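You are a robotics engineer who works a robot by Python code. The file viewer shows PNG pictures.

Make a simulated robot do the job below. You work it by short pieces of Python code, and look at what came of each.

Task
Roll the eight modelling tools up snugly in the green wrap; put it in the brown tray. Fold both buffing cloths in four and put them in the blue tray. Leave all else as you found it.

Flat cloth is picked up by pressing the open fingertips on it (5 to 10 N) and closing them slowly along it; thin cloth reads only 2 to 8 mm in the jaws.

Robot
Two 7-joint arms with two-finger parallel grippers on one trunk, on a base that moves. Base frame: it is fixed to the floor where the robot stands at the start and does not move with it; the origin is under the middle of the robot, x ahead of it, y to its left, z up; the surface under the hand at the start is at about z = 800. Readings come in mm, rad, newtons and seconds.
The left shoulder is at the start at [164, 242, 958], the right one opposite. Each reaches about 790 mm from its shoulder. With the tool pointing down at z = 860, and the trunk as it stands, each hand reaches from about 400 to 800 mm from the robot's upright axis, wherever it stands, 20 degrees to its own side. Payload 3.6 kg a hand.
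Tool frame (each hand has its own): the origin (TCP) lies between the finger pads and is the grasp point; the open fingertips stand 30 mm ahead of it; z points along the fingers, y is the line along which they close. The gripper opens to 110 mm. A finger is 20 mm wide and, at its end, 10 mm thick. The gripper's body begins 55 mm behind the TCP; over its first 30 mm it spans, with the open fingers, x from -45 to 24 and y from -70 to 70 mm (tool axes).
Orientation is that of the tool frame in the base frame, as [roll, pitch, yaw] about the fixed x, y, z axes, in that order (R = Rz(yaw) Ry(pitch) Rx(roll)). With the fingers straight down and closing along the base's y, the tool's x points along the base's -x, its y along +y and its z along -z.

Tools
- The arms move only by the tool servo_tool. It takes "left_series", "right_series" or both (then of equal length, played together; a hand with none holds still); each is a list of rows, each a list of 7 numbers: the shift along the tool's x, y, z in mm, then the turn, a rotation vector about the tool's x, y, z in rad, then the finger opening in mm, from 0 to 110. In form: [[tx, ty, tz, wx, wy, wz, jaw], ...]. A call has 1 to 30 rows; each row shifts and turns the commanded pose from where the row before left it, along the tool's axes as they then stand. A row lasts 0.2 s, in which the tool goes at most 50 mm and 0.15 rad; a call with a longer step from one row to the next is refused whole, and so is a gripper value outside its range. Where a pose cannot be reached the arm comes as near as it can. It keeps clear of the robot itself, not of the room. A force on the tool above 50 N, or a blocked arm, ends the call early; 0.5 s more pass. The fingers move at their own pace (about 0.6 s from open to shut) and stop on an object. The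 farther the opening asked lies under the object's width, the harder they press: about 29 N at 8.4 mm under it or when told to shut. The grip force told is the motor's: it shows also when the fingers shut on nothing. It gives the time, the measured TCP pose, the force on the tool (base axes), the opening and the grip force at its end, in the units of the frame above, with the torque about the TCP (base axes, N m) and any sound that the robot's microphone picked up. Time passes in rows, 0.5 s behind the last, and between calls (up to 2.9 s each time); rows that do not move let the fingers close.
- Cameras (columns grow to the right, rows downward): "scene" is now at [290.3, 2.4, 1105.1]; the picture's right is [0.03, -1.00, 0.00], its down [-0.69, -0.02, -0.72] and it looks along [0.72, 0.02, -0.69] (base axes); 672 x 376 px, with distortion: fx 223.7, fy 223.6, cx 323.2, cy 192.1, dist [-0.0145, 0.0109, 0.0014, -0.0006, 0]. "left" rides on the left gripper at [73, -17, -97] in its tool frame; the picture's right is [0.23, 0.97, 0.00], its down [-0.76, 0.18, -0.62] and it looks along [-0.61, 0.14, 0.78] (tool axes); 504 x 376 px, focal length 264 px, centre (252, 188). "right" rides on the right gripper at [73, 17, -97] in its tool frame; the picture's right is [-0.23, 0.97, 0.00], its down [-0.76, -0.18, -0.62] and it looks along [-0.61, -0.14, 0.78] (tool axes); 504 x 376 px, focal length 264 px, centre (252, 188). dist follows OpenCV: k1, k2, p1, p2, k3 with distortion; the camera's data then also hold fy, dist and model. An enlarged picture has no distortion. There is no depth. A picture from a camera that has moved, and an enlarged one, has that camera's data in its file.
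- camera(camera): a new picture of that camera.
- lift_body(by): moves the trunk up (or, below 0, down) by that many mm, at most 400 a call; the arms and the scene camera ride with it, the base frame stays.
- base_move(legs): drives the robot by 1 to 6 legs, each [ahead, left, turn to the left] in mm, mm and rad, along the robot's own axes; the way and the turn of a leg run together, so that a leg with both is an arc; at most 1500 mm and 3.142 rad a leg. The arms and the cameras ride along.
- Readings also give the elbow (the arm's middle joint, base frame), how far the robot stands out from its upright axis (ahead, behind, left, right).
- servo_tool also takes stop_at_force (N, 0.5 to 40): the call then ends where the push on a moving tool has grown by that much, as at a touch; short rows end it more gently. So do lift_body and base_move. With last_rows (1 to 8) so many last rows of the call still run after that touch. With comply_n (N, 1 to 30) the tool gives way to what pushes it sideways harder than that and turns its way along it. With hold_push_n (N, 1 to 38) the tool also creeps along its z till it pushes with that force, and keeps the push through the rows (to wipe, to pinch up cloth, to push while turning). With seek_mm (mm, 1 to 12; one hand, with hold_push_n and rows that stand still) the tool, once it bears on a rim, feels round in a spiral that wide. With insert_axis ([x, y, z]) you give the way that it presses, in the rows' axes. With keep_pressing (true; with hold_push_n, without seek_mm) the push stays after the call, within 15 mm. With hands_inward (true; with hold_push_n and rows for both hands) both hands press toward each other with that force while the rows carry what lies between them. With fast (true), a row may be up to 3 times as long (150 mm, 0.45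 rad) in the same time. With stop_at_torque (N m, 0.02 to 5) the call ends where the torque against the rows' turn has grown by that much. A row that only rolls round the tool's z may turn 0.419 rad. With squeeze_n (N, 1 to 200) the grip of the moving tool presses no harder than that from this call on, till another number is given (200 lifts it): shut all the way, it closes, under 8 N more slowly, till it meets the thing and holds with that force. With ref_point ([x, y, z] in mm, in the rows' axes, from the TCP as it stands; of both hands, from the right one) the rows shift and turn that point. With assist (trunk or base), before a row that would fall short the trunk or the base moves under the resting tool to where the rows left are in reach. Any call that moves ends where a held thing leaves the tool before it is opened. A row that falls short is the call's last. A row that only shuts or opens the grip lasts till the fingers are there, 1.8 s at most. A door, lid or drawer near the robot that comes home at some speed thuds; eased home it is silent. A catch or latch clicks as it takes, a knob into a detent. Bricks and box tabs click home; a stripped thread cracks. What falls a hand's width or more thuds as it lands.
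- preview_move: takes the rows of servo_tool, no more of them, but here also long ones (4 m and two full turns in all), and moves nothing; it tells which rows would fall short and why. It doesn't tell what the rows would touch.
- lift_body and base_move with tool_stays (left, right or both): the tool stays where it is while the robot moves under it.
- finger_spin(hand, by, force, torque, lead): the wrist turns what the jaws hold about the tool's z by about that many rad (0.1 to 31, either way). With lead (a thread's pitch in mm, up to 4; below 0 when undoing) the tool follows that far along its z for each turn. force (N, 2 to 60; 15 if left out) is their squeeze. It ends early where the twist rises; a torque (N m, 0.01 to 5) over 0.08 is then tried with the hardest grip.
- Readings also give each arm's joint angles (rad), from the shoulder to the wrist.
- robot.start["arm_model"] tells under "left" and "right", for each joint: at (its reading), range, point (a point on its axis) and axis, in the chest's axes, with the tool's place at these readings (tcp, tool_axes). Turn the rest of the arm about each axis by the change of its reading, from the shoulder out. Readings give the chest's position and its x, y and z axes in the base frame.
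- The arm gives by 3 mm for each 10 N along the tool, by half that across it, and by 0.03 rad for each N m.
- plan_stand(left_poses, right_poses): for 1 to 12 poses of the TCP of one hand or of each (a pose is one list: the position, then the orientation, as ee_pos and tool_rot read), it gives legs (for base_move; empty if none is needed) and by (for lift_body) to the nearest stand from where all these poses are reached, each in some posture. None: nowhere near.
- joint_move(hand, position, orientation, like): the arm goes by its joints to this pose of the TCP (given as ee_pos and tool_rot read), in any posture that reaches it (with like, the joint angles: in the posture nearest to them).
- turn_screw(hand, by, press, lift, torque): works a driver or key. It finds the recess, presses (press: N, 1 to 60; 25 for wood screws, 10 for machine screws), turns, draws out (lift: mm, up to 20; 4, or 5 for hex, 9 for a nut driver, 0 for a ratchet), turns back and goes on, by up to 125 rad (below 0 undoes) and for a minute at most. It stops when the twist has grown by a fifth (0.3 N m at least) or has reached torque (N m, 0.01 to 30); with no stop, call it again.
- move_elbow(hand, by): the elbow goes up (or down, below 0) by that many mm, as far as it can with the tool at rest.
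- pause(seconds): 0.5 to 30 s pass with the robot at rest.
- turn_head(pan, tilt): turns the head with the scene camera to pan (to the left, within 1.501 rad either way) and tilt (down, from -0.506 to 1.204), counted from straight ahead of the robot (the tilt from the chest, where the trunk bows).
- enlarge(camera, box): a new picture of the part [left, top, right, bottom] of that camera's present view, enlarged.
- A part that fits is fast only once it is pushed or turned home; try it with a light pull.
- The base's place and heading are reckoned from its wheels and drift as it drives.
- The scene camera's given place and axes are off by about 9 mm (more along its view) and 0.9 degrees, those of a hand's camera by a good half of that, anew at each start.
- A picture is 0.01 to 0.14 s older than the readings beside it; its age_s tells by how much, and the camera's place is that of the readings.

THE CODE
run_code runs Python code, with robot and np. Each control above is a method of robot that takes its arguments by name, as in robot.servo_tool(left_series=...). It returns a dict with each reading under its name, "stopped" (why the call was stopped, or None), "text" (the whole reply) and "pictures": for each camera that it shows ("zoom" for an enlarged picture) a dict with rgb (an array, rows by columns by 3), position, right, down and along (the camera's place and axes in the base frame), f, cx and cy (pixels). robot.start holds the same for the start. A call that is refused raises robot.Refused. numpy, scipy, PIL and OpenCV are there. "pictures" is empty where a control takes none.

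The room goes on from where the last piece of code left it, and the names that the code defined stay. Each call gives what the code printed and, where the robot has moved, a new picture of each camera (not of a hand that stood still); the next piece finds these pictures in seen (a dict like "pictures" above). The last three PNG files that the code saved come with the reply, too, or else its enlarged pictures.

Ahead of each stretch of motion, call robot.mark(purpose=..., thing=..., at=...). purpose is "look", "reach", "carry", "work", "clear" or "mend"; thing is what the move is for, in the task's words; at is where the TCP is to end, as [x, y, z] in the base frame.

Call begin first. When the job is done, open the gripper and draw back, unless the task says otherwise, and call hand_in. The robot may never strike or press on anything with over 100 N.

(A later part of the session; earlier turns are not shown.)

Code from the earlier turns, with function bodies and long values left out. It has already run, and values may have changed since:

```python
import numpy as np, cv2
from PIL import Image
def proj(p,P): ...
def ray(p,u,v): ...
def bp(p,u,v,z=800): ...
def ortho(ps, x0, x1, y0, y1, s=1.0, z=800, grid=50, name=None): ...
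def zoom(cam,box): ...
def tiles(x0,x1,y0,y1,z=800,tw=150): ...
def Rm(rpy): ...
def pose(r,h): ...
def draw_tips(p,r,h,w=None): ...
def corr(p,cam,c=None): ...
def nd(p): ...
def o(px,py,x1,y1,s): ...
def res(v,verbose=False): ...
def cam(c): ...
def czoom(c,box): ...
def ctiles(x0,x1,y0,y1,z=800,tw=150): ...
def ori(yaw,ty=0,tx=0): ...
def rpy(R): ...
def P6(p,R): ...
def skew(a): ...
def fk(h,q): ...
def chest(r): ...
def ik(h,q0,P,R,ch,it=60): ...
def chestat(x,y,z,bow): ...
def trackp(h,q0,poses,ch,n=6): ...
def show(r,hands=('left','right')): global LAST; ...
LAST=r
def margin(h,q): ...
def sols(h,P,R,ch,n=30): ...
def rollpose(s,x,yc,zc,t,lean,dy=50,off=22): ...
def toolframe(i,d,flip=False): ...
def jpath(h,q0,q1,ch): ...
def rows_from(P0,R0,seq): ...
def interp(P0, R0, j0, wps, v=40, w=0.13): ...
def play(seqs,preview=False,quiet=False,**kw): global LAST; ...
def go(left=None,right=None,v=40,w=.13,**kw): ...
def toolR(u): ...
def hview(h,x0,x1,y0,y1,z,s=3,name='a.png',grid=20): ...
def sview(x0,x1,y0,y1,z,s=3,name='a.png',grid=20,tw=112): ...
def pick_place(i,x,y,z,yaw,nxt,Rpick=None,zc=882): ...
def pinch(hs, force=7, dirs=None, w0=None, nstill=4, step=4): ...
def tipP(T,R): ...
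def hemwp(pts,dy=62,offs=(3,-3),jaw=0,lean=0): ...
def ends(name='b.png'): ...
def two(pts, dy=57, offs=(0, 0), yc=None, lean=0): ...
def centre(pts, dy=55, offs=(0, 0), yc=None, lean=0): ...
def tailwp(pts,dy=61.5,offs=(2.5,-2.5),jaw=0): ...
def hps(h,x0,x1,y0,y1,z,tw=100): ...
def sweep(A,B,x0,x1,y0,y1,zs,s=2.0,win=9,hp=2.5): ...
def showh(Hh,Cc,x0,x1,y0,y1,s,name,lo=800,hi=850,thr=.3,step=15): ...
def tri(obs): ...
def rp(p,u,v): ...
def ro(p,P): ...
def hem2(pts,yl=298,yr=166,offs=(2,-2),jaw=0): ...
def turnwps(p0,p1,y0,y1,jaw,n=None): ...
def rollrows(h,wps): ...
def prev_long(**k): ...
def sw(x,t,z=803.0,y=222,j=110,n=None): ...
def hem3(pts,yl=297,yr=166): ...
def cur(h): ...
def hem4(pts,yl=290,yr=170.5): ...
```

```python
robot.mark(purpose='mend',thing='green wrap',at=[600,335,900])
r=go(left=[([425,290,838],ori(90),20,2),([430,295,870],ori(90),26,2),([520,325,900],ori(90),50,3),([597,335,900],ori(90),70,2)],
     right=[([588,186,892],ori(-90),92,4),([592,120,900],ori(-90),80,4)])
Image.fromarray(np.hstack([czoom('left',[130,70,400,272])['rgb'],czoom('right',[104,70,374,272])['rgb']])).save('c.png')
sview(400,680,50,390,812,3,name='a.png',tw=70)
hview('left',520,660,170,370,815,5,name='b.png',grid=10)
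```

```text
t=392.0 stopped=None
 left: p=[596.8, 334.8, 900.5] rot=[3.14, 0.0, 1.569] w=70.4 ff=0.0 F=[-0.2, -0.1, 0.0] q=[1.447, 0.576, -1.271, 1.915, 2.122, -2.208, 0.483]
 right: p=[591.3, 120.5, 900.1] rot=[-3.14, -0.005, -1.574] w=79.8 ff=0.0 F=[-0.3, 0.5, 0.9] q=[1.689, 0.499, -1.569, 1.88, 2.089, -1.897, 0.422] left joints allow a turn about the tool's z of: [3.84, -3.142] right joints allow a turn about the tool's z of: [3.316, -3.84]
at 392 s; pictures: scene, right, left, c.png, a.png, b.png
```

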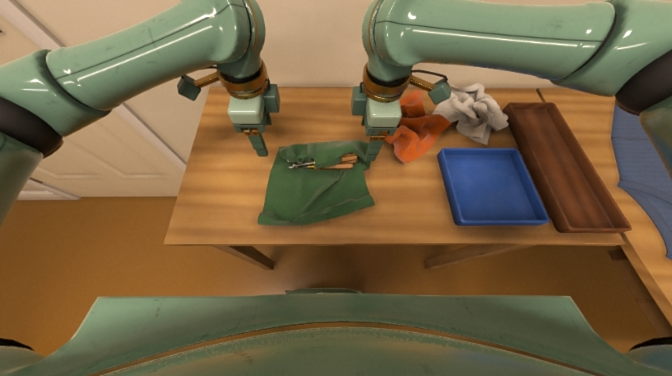

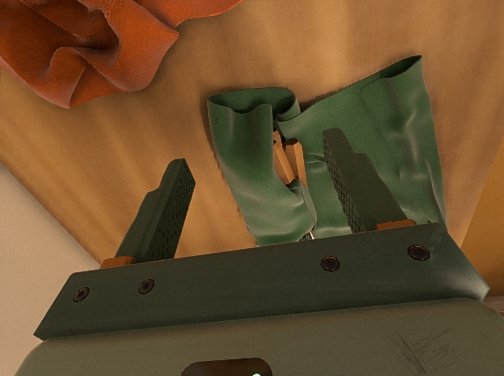

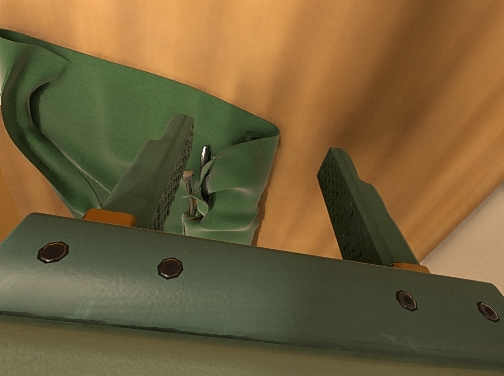

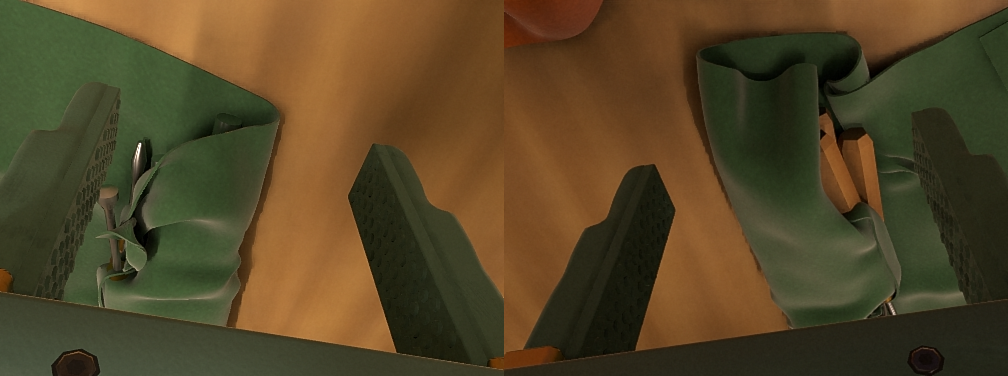

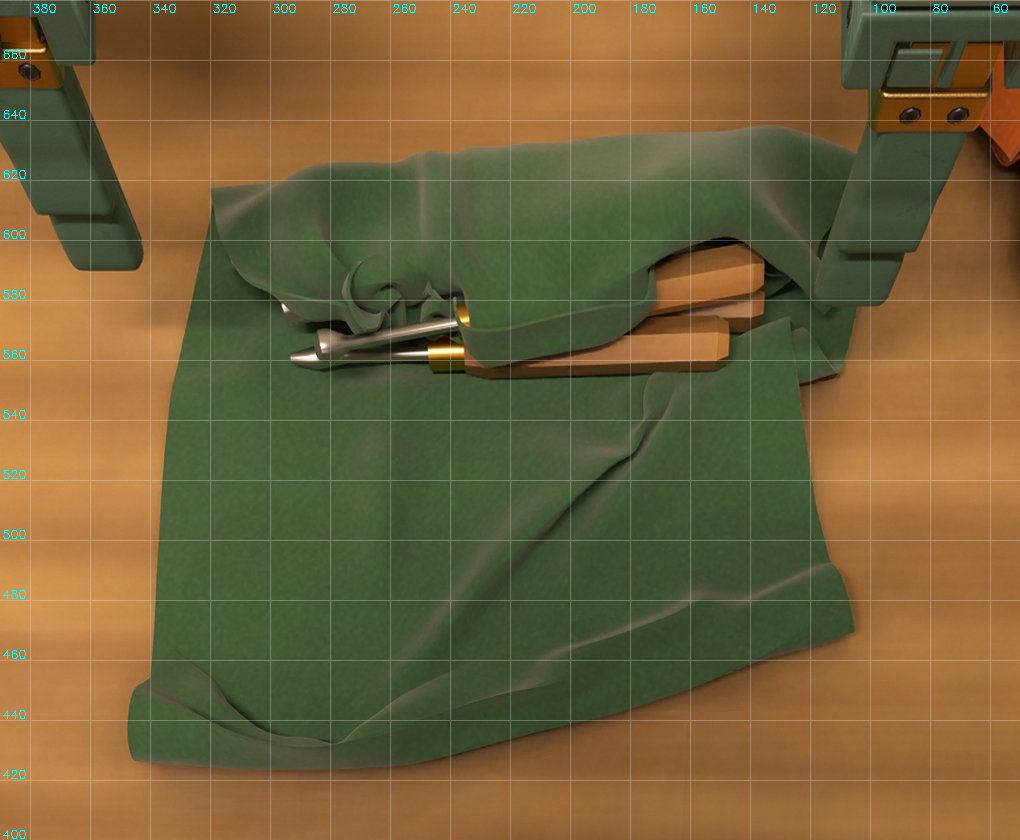

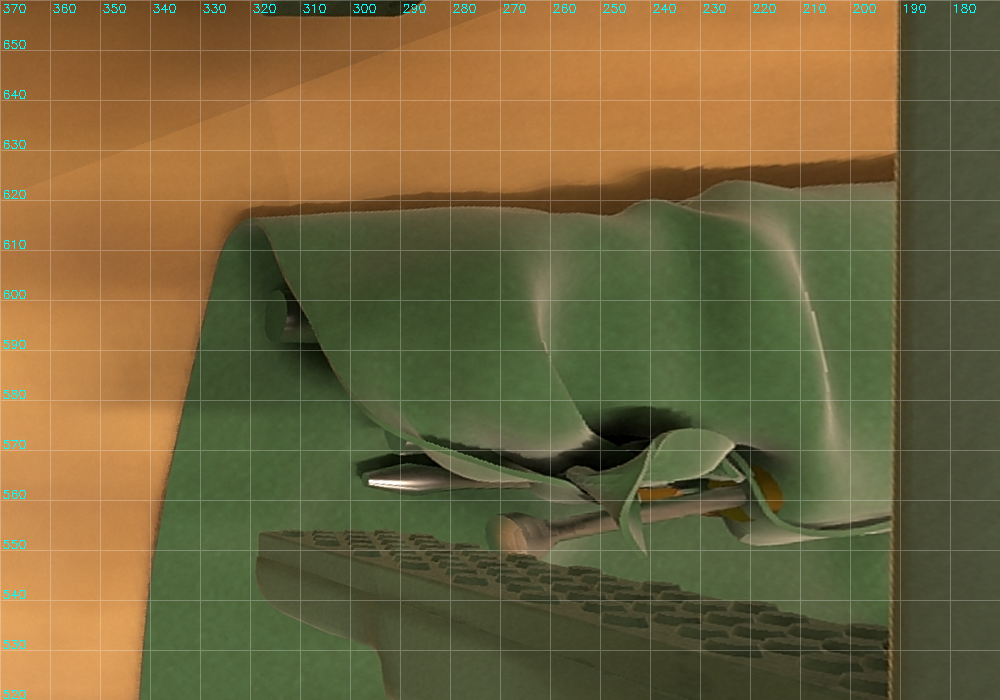

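```python
a=czoom('scene',[280,145,336,177]); b=czoom('left',[168,160,252,223])
Image.fromarray(a['rgb']).save('a.png'); Image.fromarray(b['rgb']).resize((1008,752)).save('b.png')
c=czoom('right',[240,90,330,158]); d=czoom('right',[250,165,340,233])
Image.fromarray(np.hstack([c['rgb'],d['rgb']])).save('c.png')
print(cam('left')['position'])
```

```text
[575.536 401.929 992.676]
at 392 s; pictures: a.png, b.png, c.png
```

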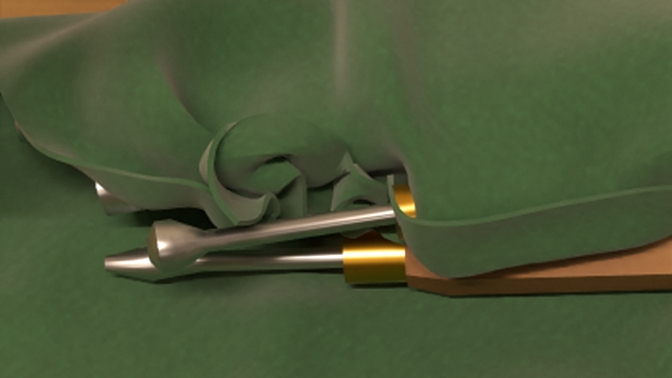

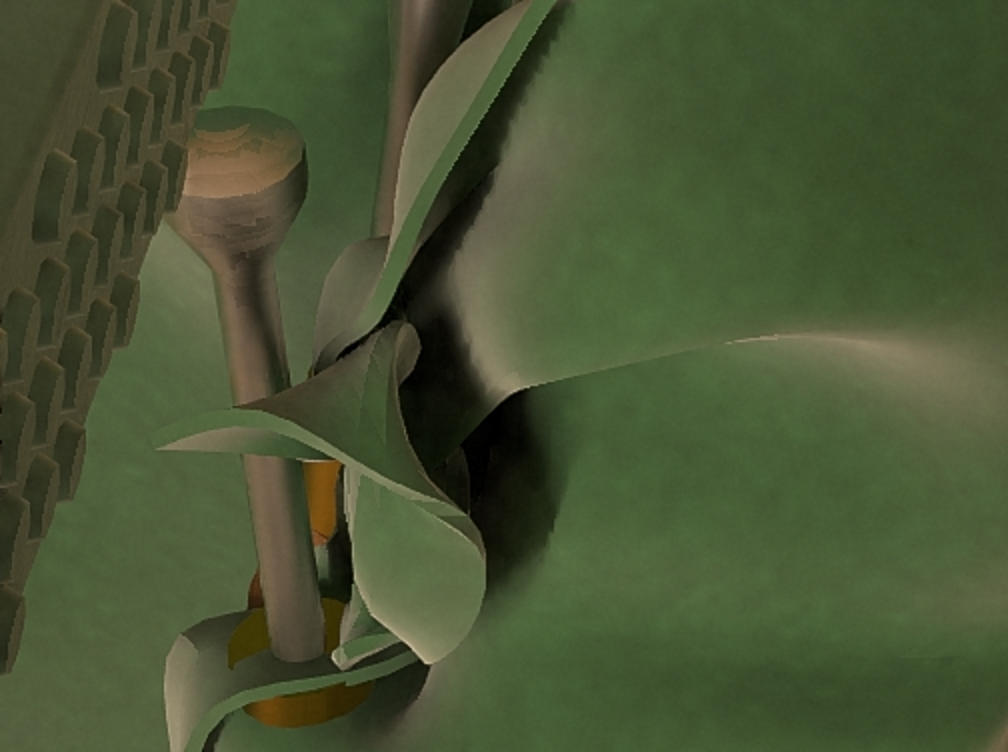

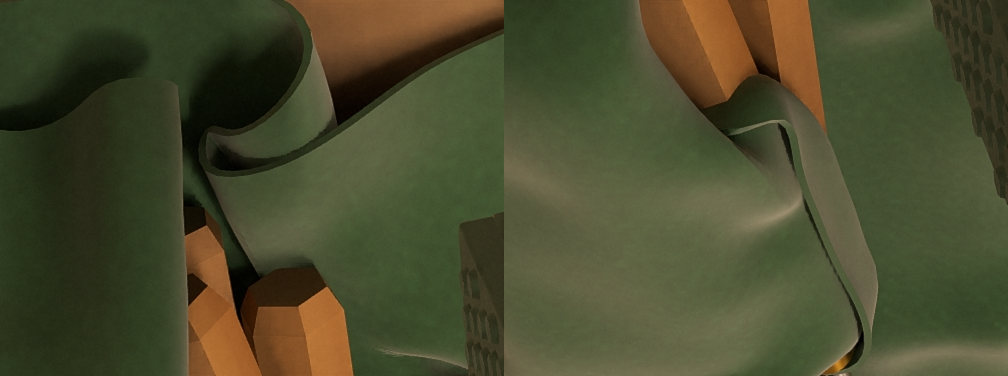

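```python
print(a['rgb'].shape,b['rgb'].shape)
for name,sa,sb in [('tip',(272,203),(80,223)),('tip2',(225,225),(80,223)),('round',(290,120),(243,275)),('round2',(345,155),(215,331)),('D head',(160,245),(125,72)),('ferrule',(400,205),(150,328)),('top',(215,145),(120,205))]:
    print(name,tri([rp(a,*sa),rp(b,*sb)]))
e=czoom('scene',[340,135,396,183]); Image.fromarray(e['rgb']).save('a.png')
f=czoom('right',[195,70,315,160]); Image.fromarray(f['rgb']).resize((1008,752)).save('b.png')
g=czoom('left',[170,100,300,250]); Image.fromarray(g['rgb']).resize((1008,752)).save('c.png')
```

```text
(378, 672, 3) (376, 504, 3)
tip (array([554.6, 260. , 838.9]), [2.7, 2.7])
tip2 (array([552.2, 266. , 841.4]), [1.3, 1.3])
round (array([574.9, 256.4, 837.9]), [1.0, 1.0])
round2 (array([570.9, 245.2, 835.8]), [1.2, 1.2])
D head (array([554.9, 279.9, 828.3]), [0.3, 0.3])
ferrule (array([562.6, 235.7, 829.3]), [0.3, 0.3])
top (array([560.9, 270.4, 846.9]), [3.6, 3.6])
at 392 s; pictures: a.png, b.png, c.png
```

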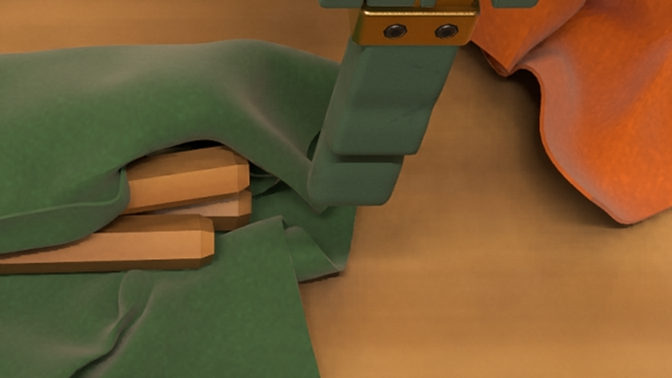

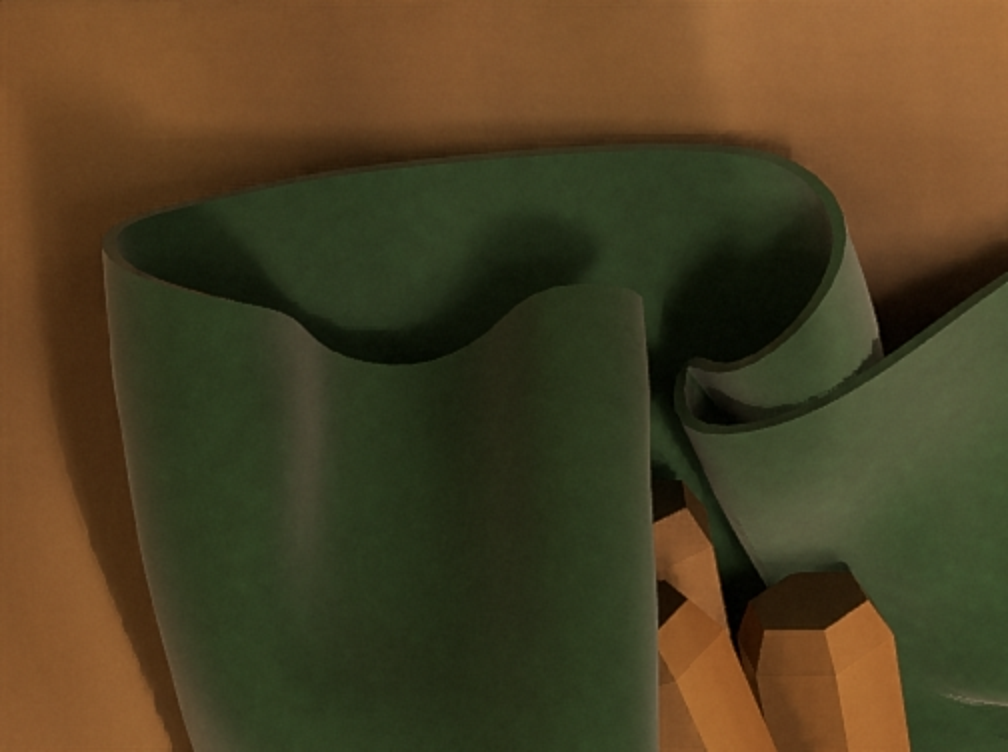

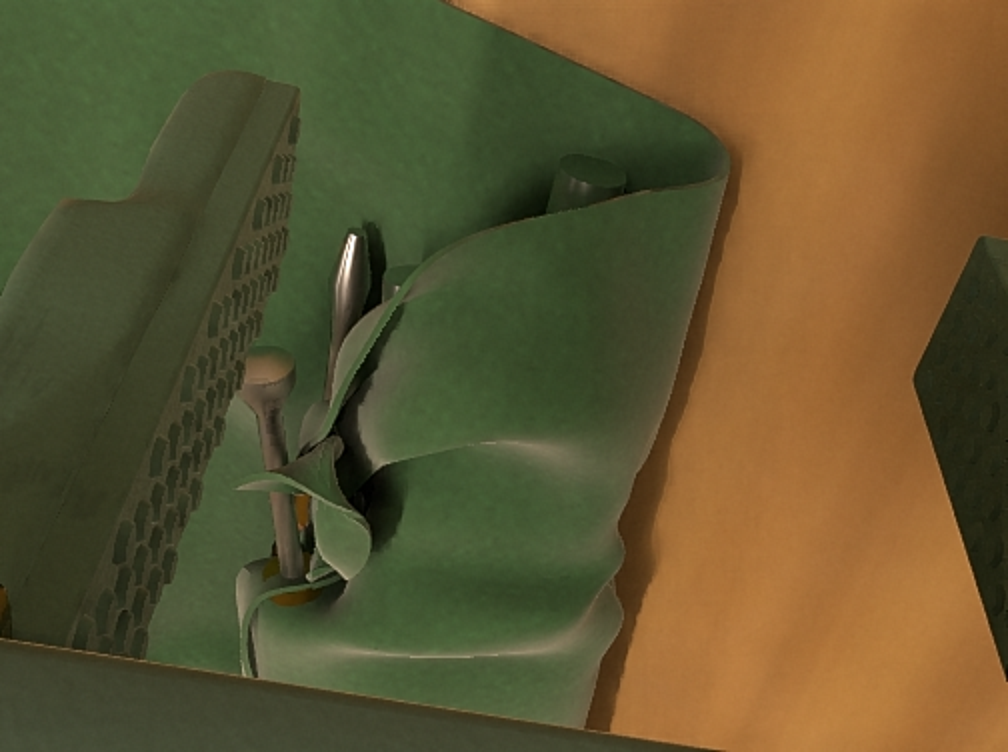

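```python
robot.mark(purpose='mend',thing='green wrap',at=[566,259,866])
r=go(left=[([572,275,895],ori(90),44,2),([566,259,882],ori(90),42,2),([566,259,866],ori(90),42,2)],quiet=True)
A=czoom('left',[150,60,390,240])['rgb']
r=go(left=[([567,259,865.5],ori(90),0,6),(None,None,0,2)])
B=czoom('left',[150,60,390,240])['rgb']
Image.fromarray(np.hstack([A,B])).save('a.png')
```

```text
t=395.3 stopped=None
 left: p=[566.3, 259.5, 864.7] rot=[3.135, -0.003, 1.569] w=2.2 ff=20.6 F=[0.1, 0.2, -0.1] q=[1.4, 0.375, -1.365, 1.888, 1.997, -2.157, 0.63] left joints allow a turn about the tool's z of: [4.014, -2.618]
at 395 s; pictures: scene, left, a.png
```

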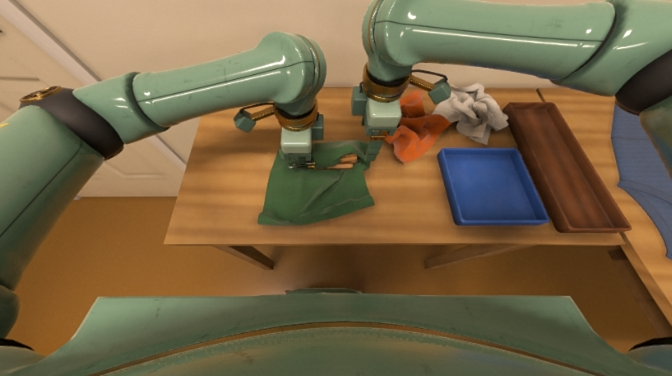

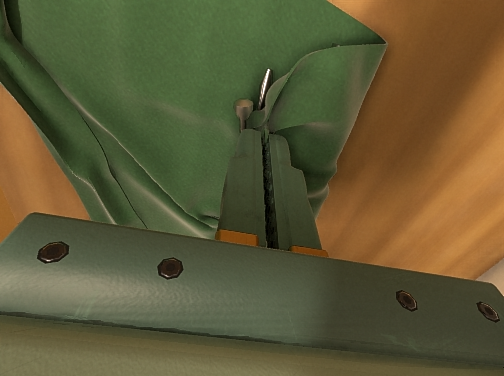

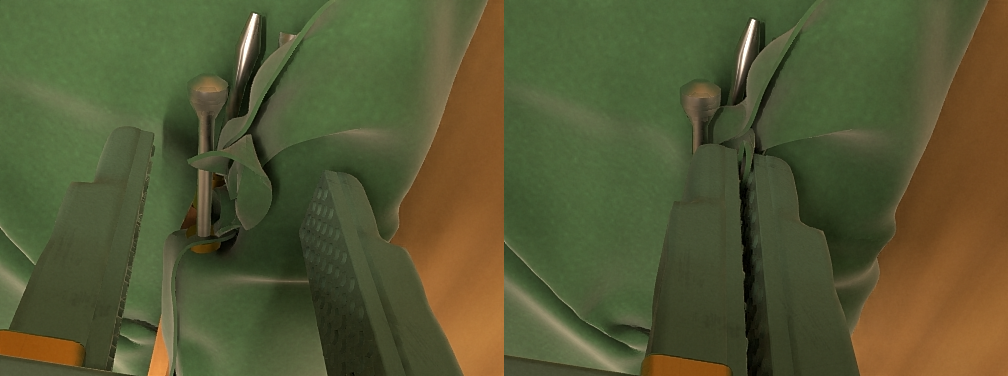

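```python
r=go(left=[([570,268,882],ori(90),0,3),([578,292,905],ori(90),0,4)],stop_at_force=4)
Image.fromarray(np.hstack([czoom('left',[150,60,390,240])['rgb'],czoom('right',[170,120,410,300])['rgb']])).save('b.png')
sview(480,700,70,390,820,3,name='a.png',tw=70)
```

```text
t=397.9 stopped=None
 left: p=[578.2, 291.4, 905.2] rot=[-3.14, -0.004, 1.577] w=2.2 ff=19.9 F=[0.0, 0.0, -0.5] q=[1.508, 0.469, -1.344, 1.92, 2.142, -2.18, 0.609] left joints allow a turn about the tool's z of: [4.014, -3.316]
at 398 s; pictures: scene, left, b.png, a.png
```

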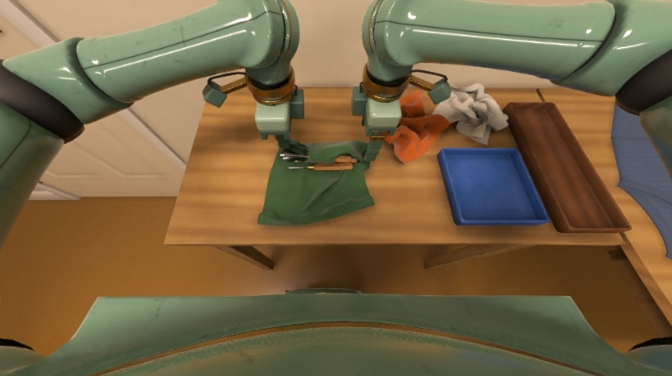

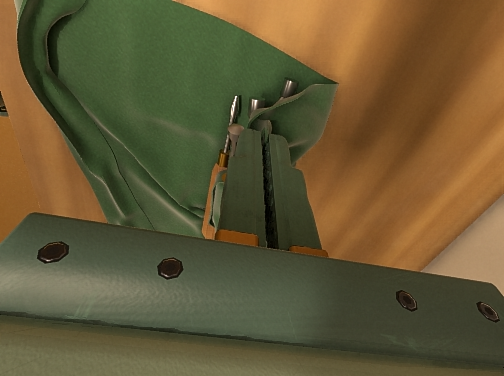

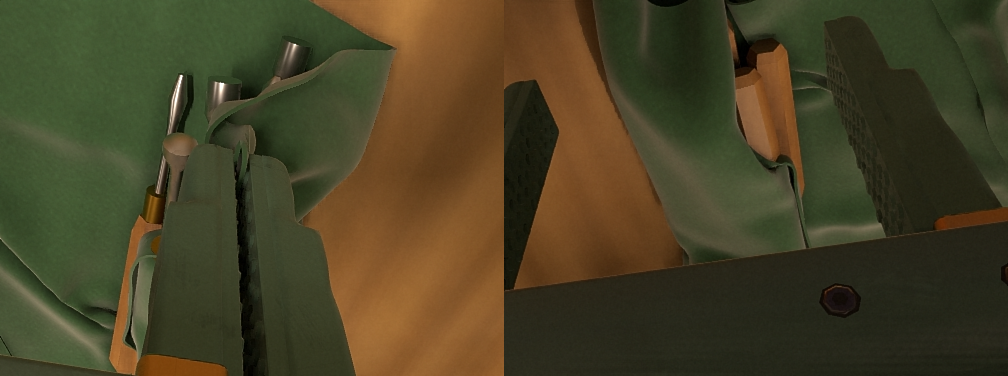

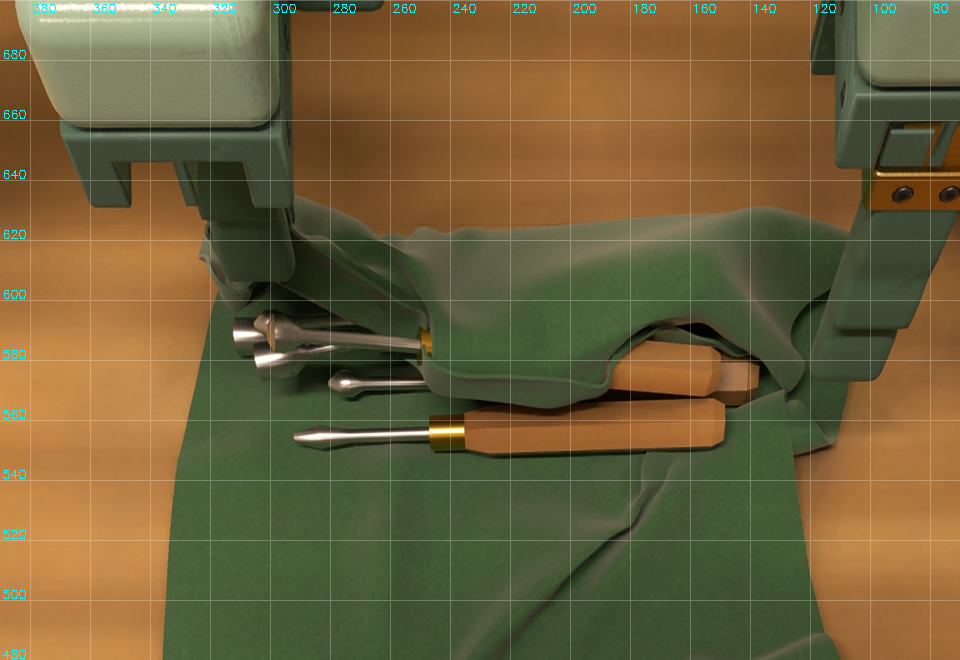

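```python
a=czoom('scene',[285,142,341,174]); Image.fromarray(a['rgb']).resize((1344,756)).save('a.png')
b=czoom('left',[190,130,274,235]); Image.fromarray(b['rgb']).resize((1008,752)).save('b.png')
c=czoom('right',[250,140,340,250]); Image.fromarray(c['rgb']).resize((1008,752)).save('c.png')
```

```text
at 398 s; pictures: a.png, b.png, c.png
```

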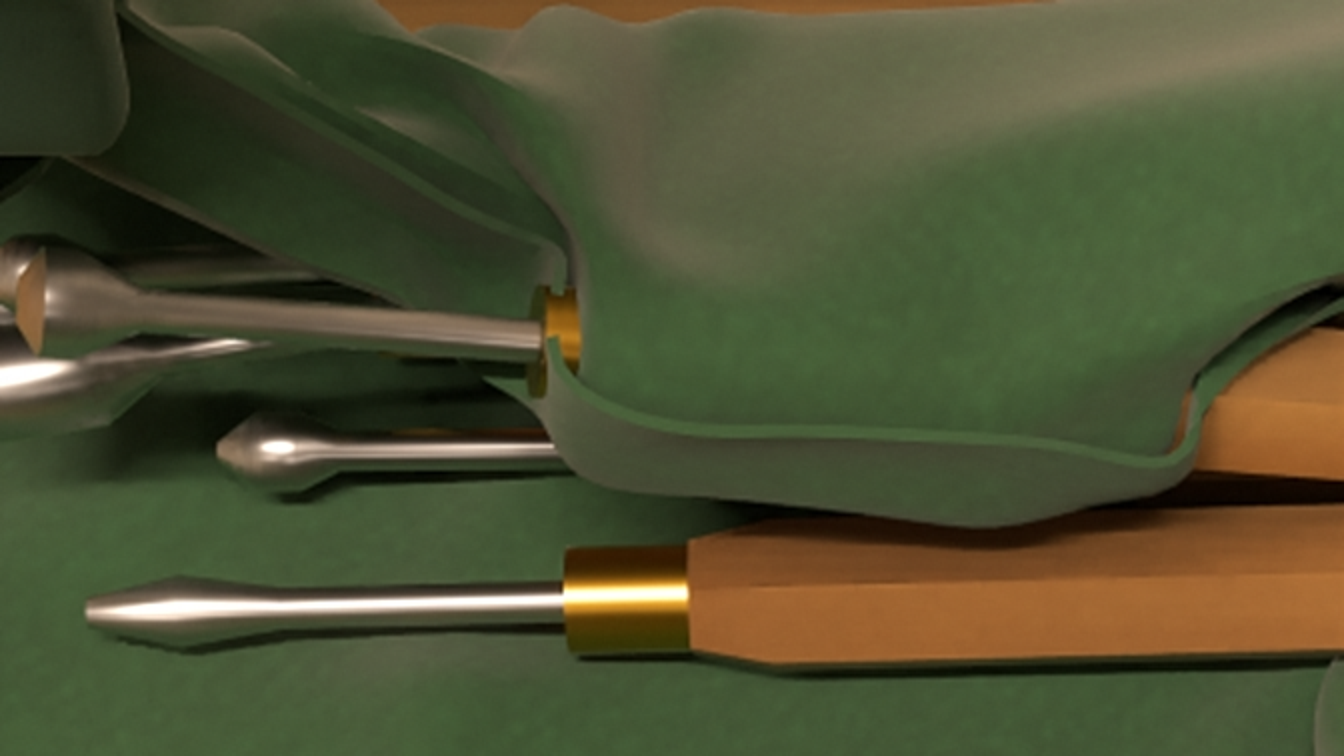

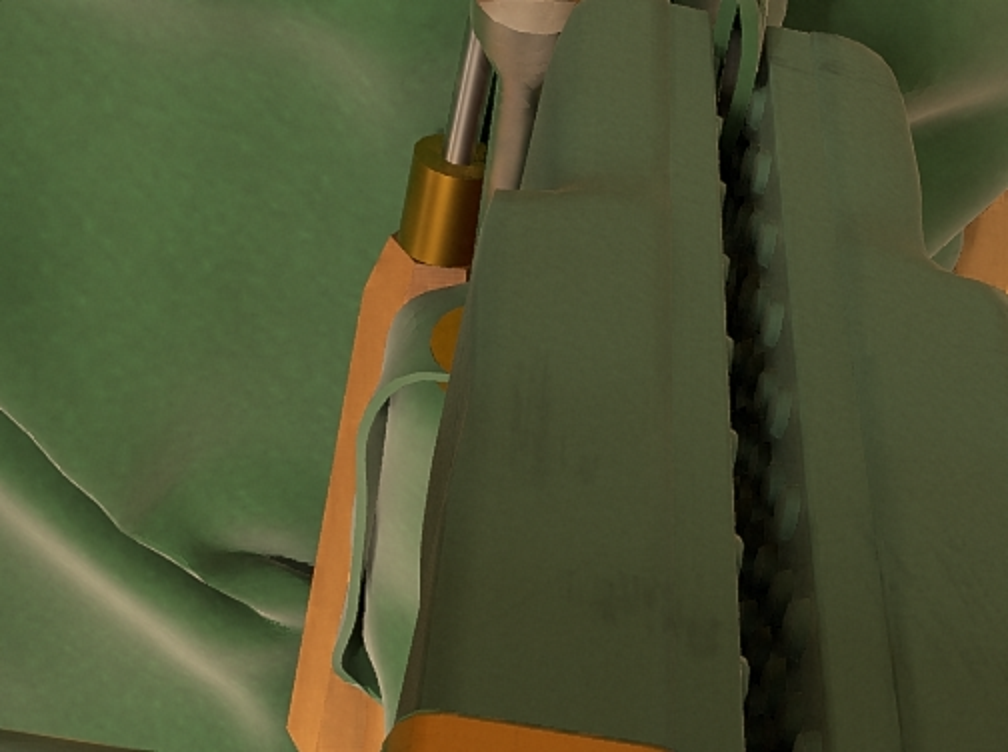

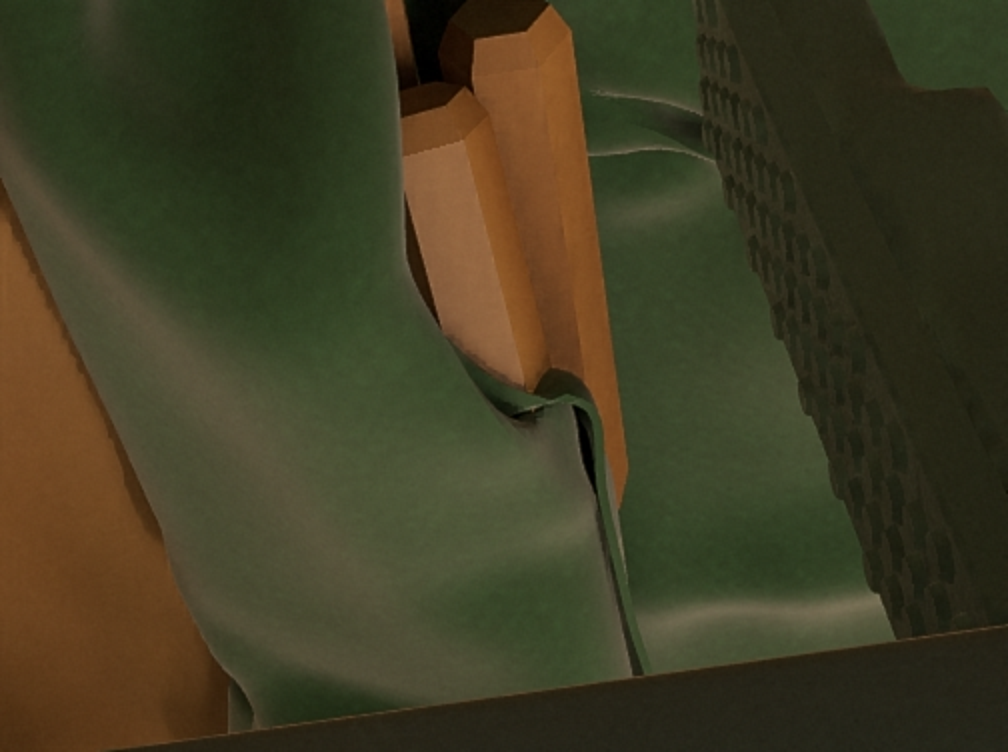

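```python
e=czoom('scene',[322,146,378,178]); Image.fromarray(e['rgb']).resize((1344,756)).save('a.png')
print(c['rgb'].shape)
```

```text
(376, 504, 3)
at 398 s; pictures: a.png
```

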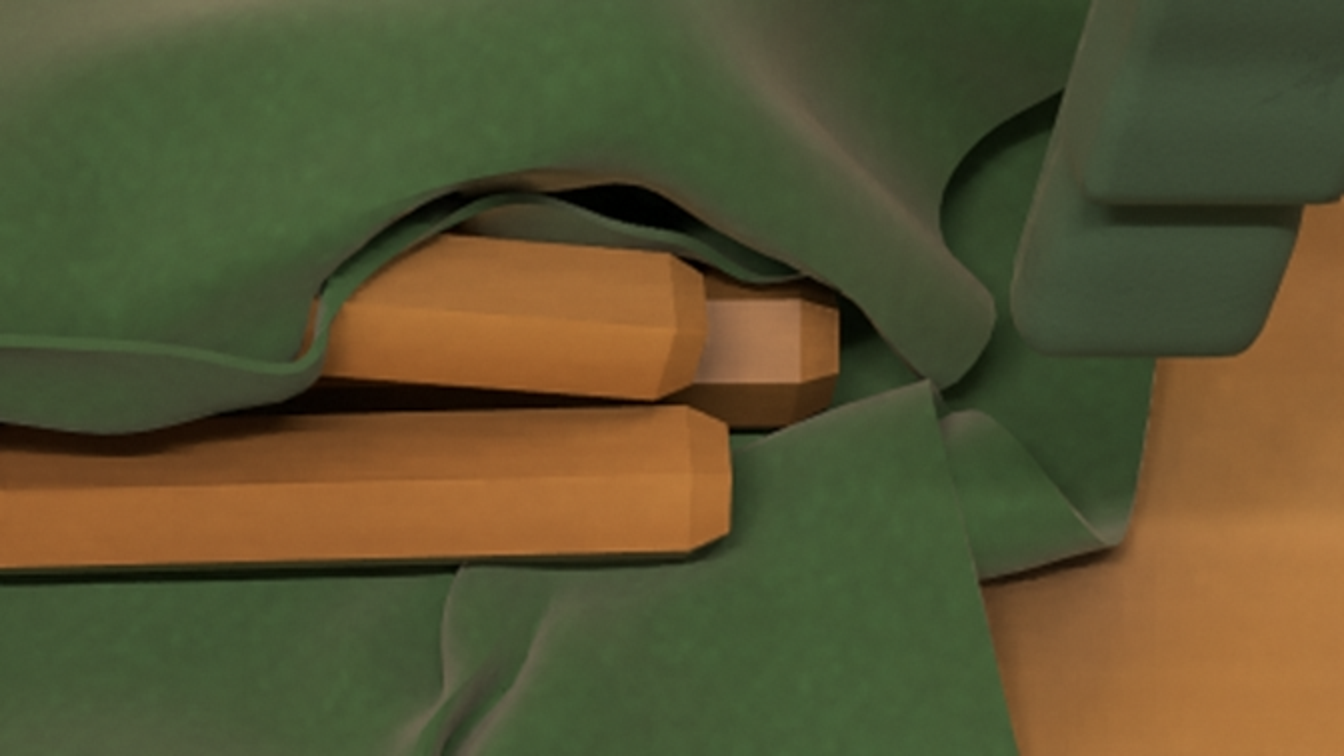

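```python
print('D butt',tri([rp(e,702/2,325/2),rp(c,437/2,98/2)]))
print('D top at hem',tri([rp(e,320/2,320/2),rp(c,500/2,375/2)]))
print('near tan butt',tri([rp(e,730/2,478/2),rp(c,510/2,18/2)]))
print('D head',tri([rp(a,35/2,300/2),rp(czoom('left',[150,60,390,240]),178,150)]))
```

```text
D butt (array([574.5, 149.9, 821.5]), [0.6, 0.6])
D top at hem (array([572.2, 187.5, 827.1]), [0.3, 0.3])
near tan butt (array([564.1, 146.8, 811.3]), [0.1, 0.1])
D head (array([562.5, 291. , 860.1]), [0.7, 0.7])
at 398 s; pictures: 1360_zoom.png
```

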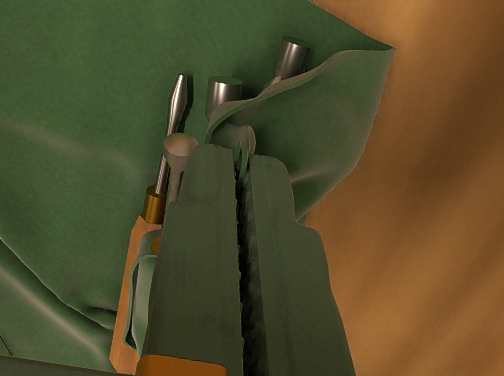

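```python
robot.mark(purpose='mend',thing='modelling tool',at=[573,158,865])
r=go(right=[([575,150,890],ori(-90),8,3),([573,158,868],ori(-90),8,3)],quiet=True)
r=robot.servo_tool(right_series=[[0,0,0,0,0,0,8]]*5,hold_push_n=4,keep_pressing=True); show(r,['right'])
r=go(left=[([577,315,908],ori(90),0,4)],stop_at_force=4)
show(r,['right'])
sview(480,700,70,390,830,3,name='a.png',tw=70)
Image.fromarray(np.hstack([czoom('left',[150,60,390,240])['rgb'],czoom('right',[130,60,370,240])['rgb']])).save('b.png')
```

```text
t=401.5 stopped=None
 right: p=[573.0, 158.0, 866.0] rot=[-3.14, 0.004, -1.574] w=8.4 ff=0.1 F=[-0.2, -0.4, 1.0] q=[1.611, 0.398, -1.59, 1.868, 1.986, -1.859, 0.494] right joints allow a turn about the tool's z of: [3.142, -3.84]
t=402.8 stopped=None
 left: p=[577.3, 315.3, 908.3] rot=[-3.14, -0.002, 1.569] w=2.2 ff=20.2 F=[0.1, -0.5, -0.4] q=[1.492, 0.541, -1.311, 1.967, 2.162, -2.204, 0.586] left joints allow a turn about the tool's z of: [4.014, -3.142]
t=402.8 stopped=None
 right: p=[573.0, 158.0, 862.1] rot=[-3.14, 0.004, -1.574] w=8.4 ff=0.0 F=[-0.2, 0.3, 1.1] q=[1.602, 0.398, -1.592, 1.864, 1.976, -1.854, 0.49] left joints allow a turn about the tool's z of: [4.014, -3.142]
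at 403 s; pictures: scene, right, left, a.png, b.png
```

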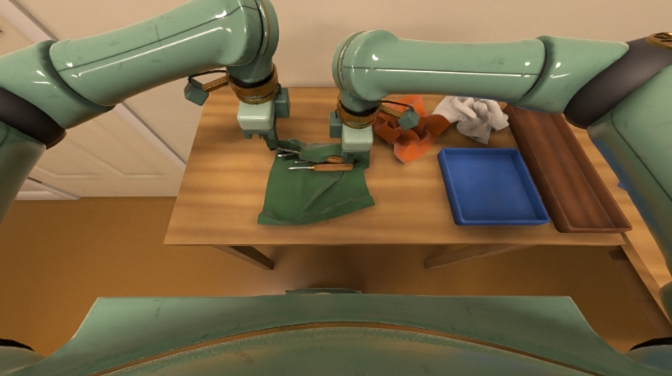

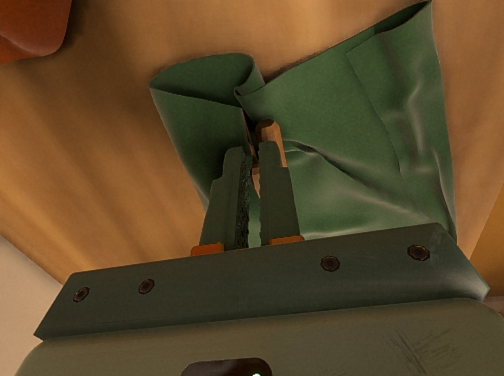

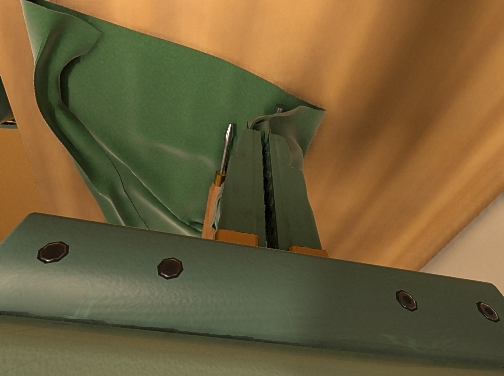

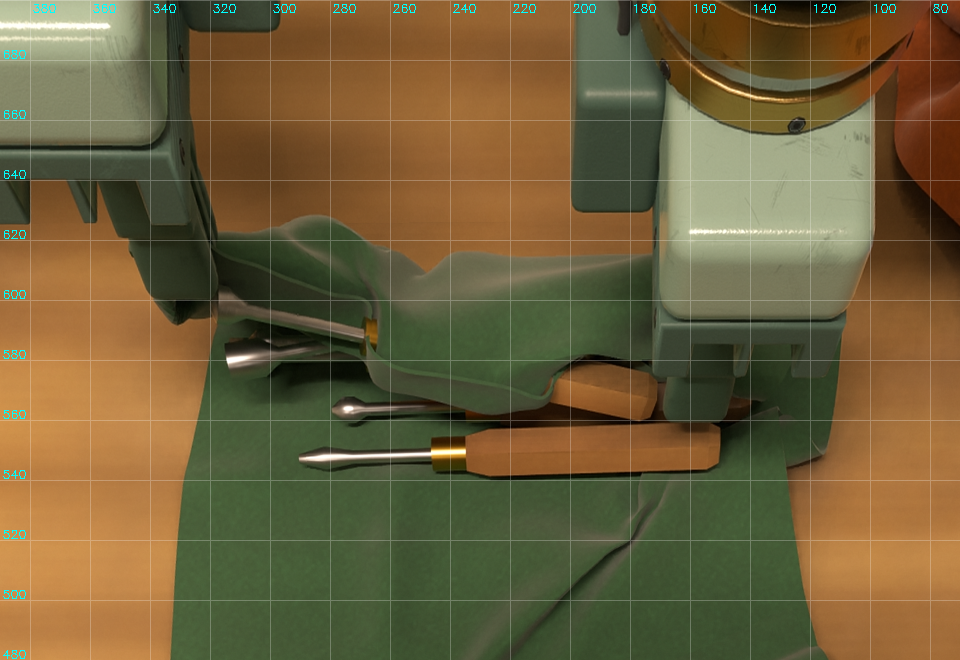

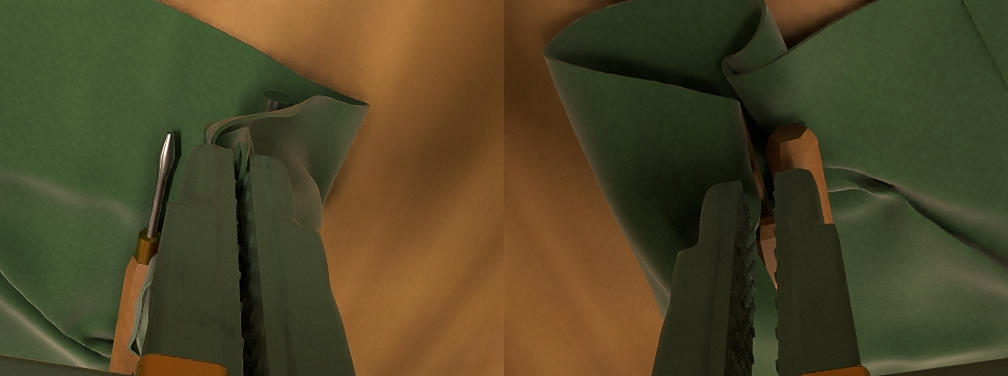

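```python
r=go(right=[([573,160,872],ori(-90),8,1),([572,180,873],ori(-90),8,2),([572,180,868],ori(-90),8,1)],quiet=True)
r=robot.servo_tool(right_series=[[0,0,0,0,0,0,8]]*10,hold_push_n=5,keep_pressing=True); show(r,['right'])
sview(500,660,120,350,835,4,name='a.png',tw=70)
Image.fromarray(czoom('right',[150,80,350,230])['rgb']).save('b.png')
```

```text
t=406.2 stopped=None
 right: p=[571.9, 179.9, 860.9] rot=[3.141, 0.002, -1.567] w=8.4 ff=0.1 F=[-0.3, -0.2, 2.7] q=[1.607, 0.328, -1.6, 1.817, 1.976, -1.848, 0.504] right joints allow a turn about the tool's z of: [3.142, -3.84]
at 406 s; pictures: scene, right, a.png, b.png
```

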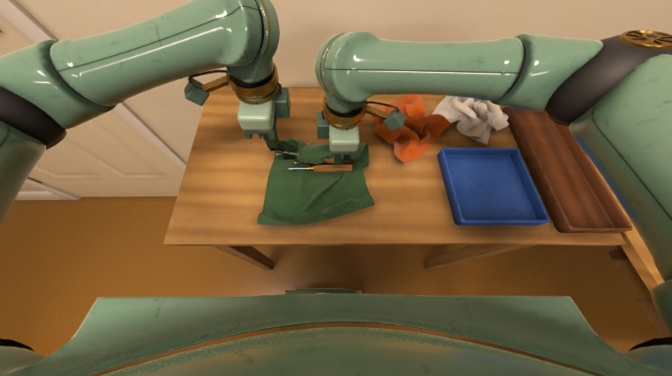

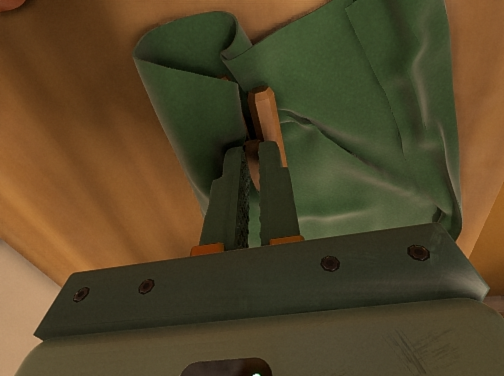

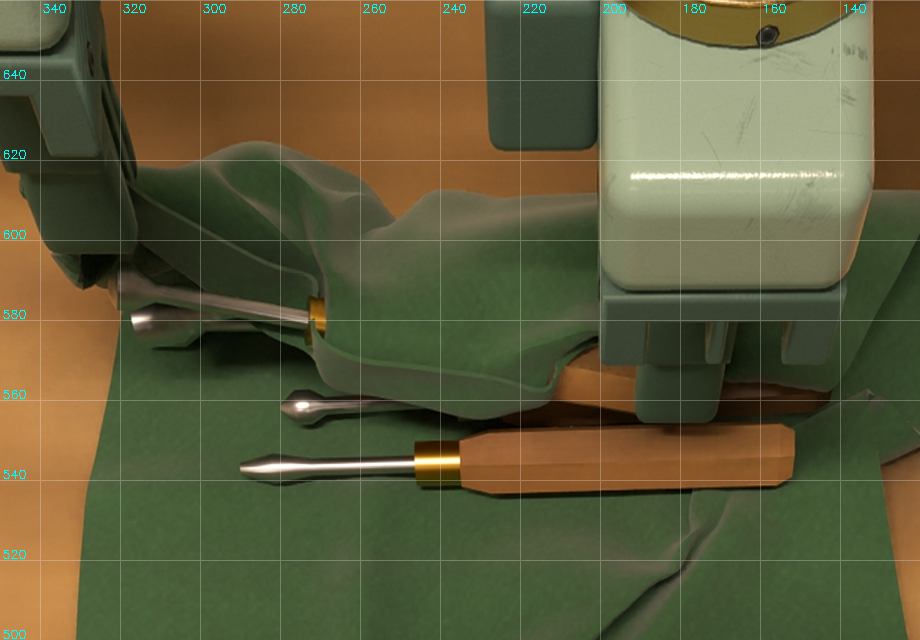

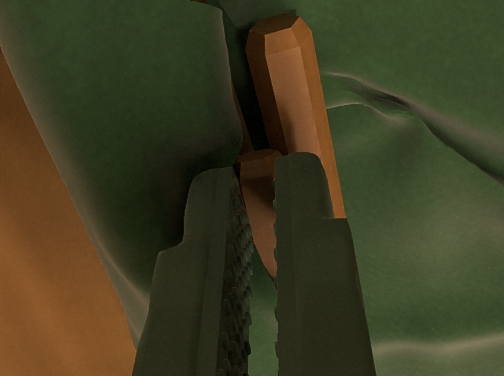

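```python
r=go(left=[(None,None,0,2),([576,337,910],ori(90),0,4)],stop_at_force=4)
show(r,['right'])
sview(500,680,120,380,835,4,name='a.png',tw=70)
Image.fromarray(np.hstack([czoom('left',[150,60,390,240])['rgb'],czoom('right',[130,60,370,240])['rgb']])).save('b.png')
```

```text
t=408.0 stopped=None
 left: p=[576.1, 337.2, 910.2] rot=[-3.14, 0.007, 1.571] w=2.2 ff=19.9 F=[0.2, -1.3, -0.7] q=[1.482, 0.613, -1.29, 2.005, 2.168, -2.196, 0.545] left joints allow a turn about the tool's z of: [3.84, -3.142]
t=408.0 stopped=None
 right: p=[572.4, 180.4, 857.1] rot=[3.141, 0.002, -1.565] w=8.4 ff=0.1 F=[-0.3, 1.2, 1.8] q=[1.599, 0.326, -1.602, 1.812, 1.965, -1.845, 0.499] left joints allow a turn about the tool's z of: [3.84, -3.142]
at 412 s; pictures: scene, right, left, a.png, b.png
```

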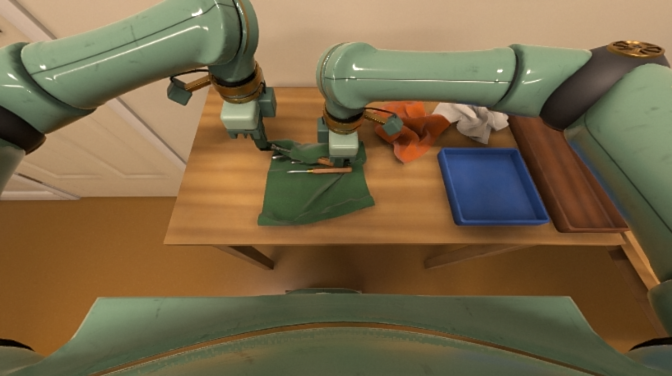

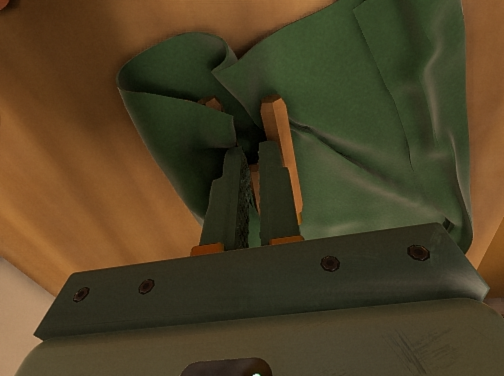

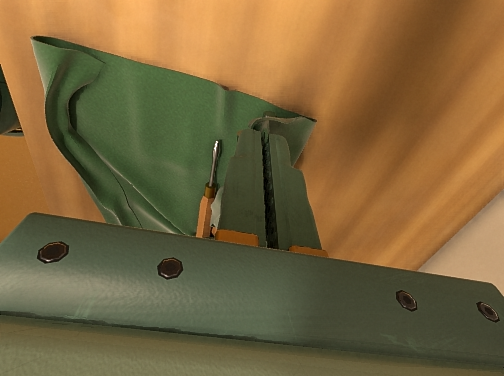

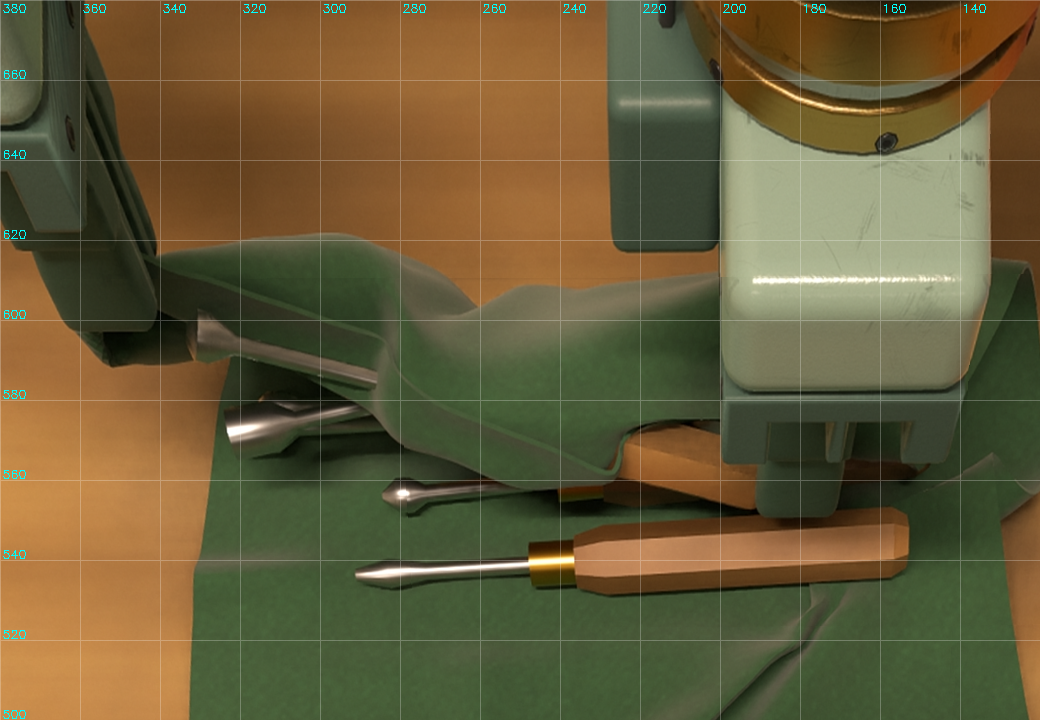

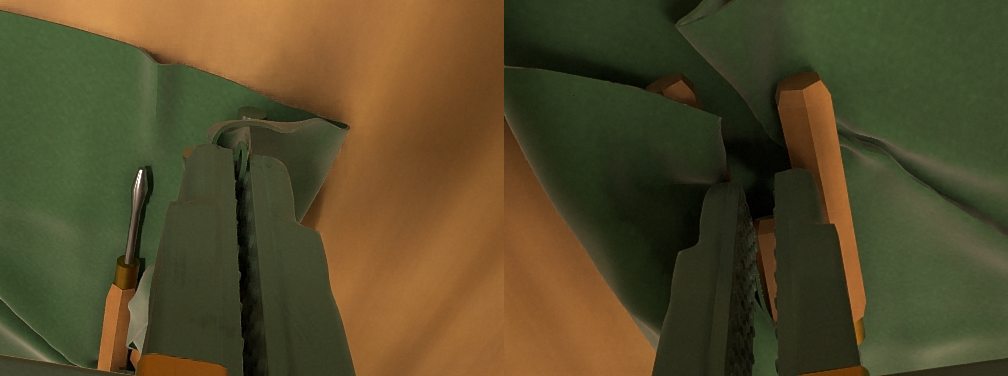

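```python
r=go(right=[([572,178,872],ori(-90),14,2),([560,180,900],ori(-90),30,3)],left=[(None,None,0,2),([556,326,926],ori(90),0,4)])
sview(480,660,120,380,840,4,name='a.png',tw=70)
Image.fromarray(np.hstack([czoom('left',[150,60,390,240])['rgb'],czoom('right',[150,90,390,270])['rgb']])).save('b.png')
```

```text
t=416.6 stopped=None
 left: p=[556.4, 326.1, 925.7] rot=[-3.14, -0.005, 1.569] w=2.2 ff=20.5 F=[0.2, -0.3, -0.2] q=[1.553, 0.595, -1.333, 2.068, 2.229, -2.194, 0.644]
 right: p=[559.5, 180.0, 889.9] rot=[-3.14, -0.003, -1.573] w=30.2 ff=0.0 F=[-0.5, 0.0, 0.8] q=[1.689, 0.332, -1.606, 1.881, 2.061, -1.869, 0.578] left joints allow a turn about the tool's z of: [4.014, -3.142] right joints allow a turn about the tool's z of: [3.316, -4.014]
at 417 s; pictures: scene, right, left, a.png, b.png
```

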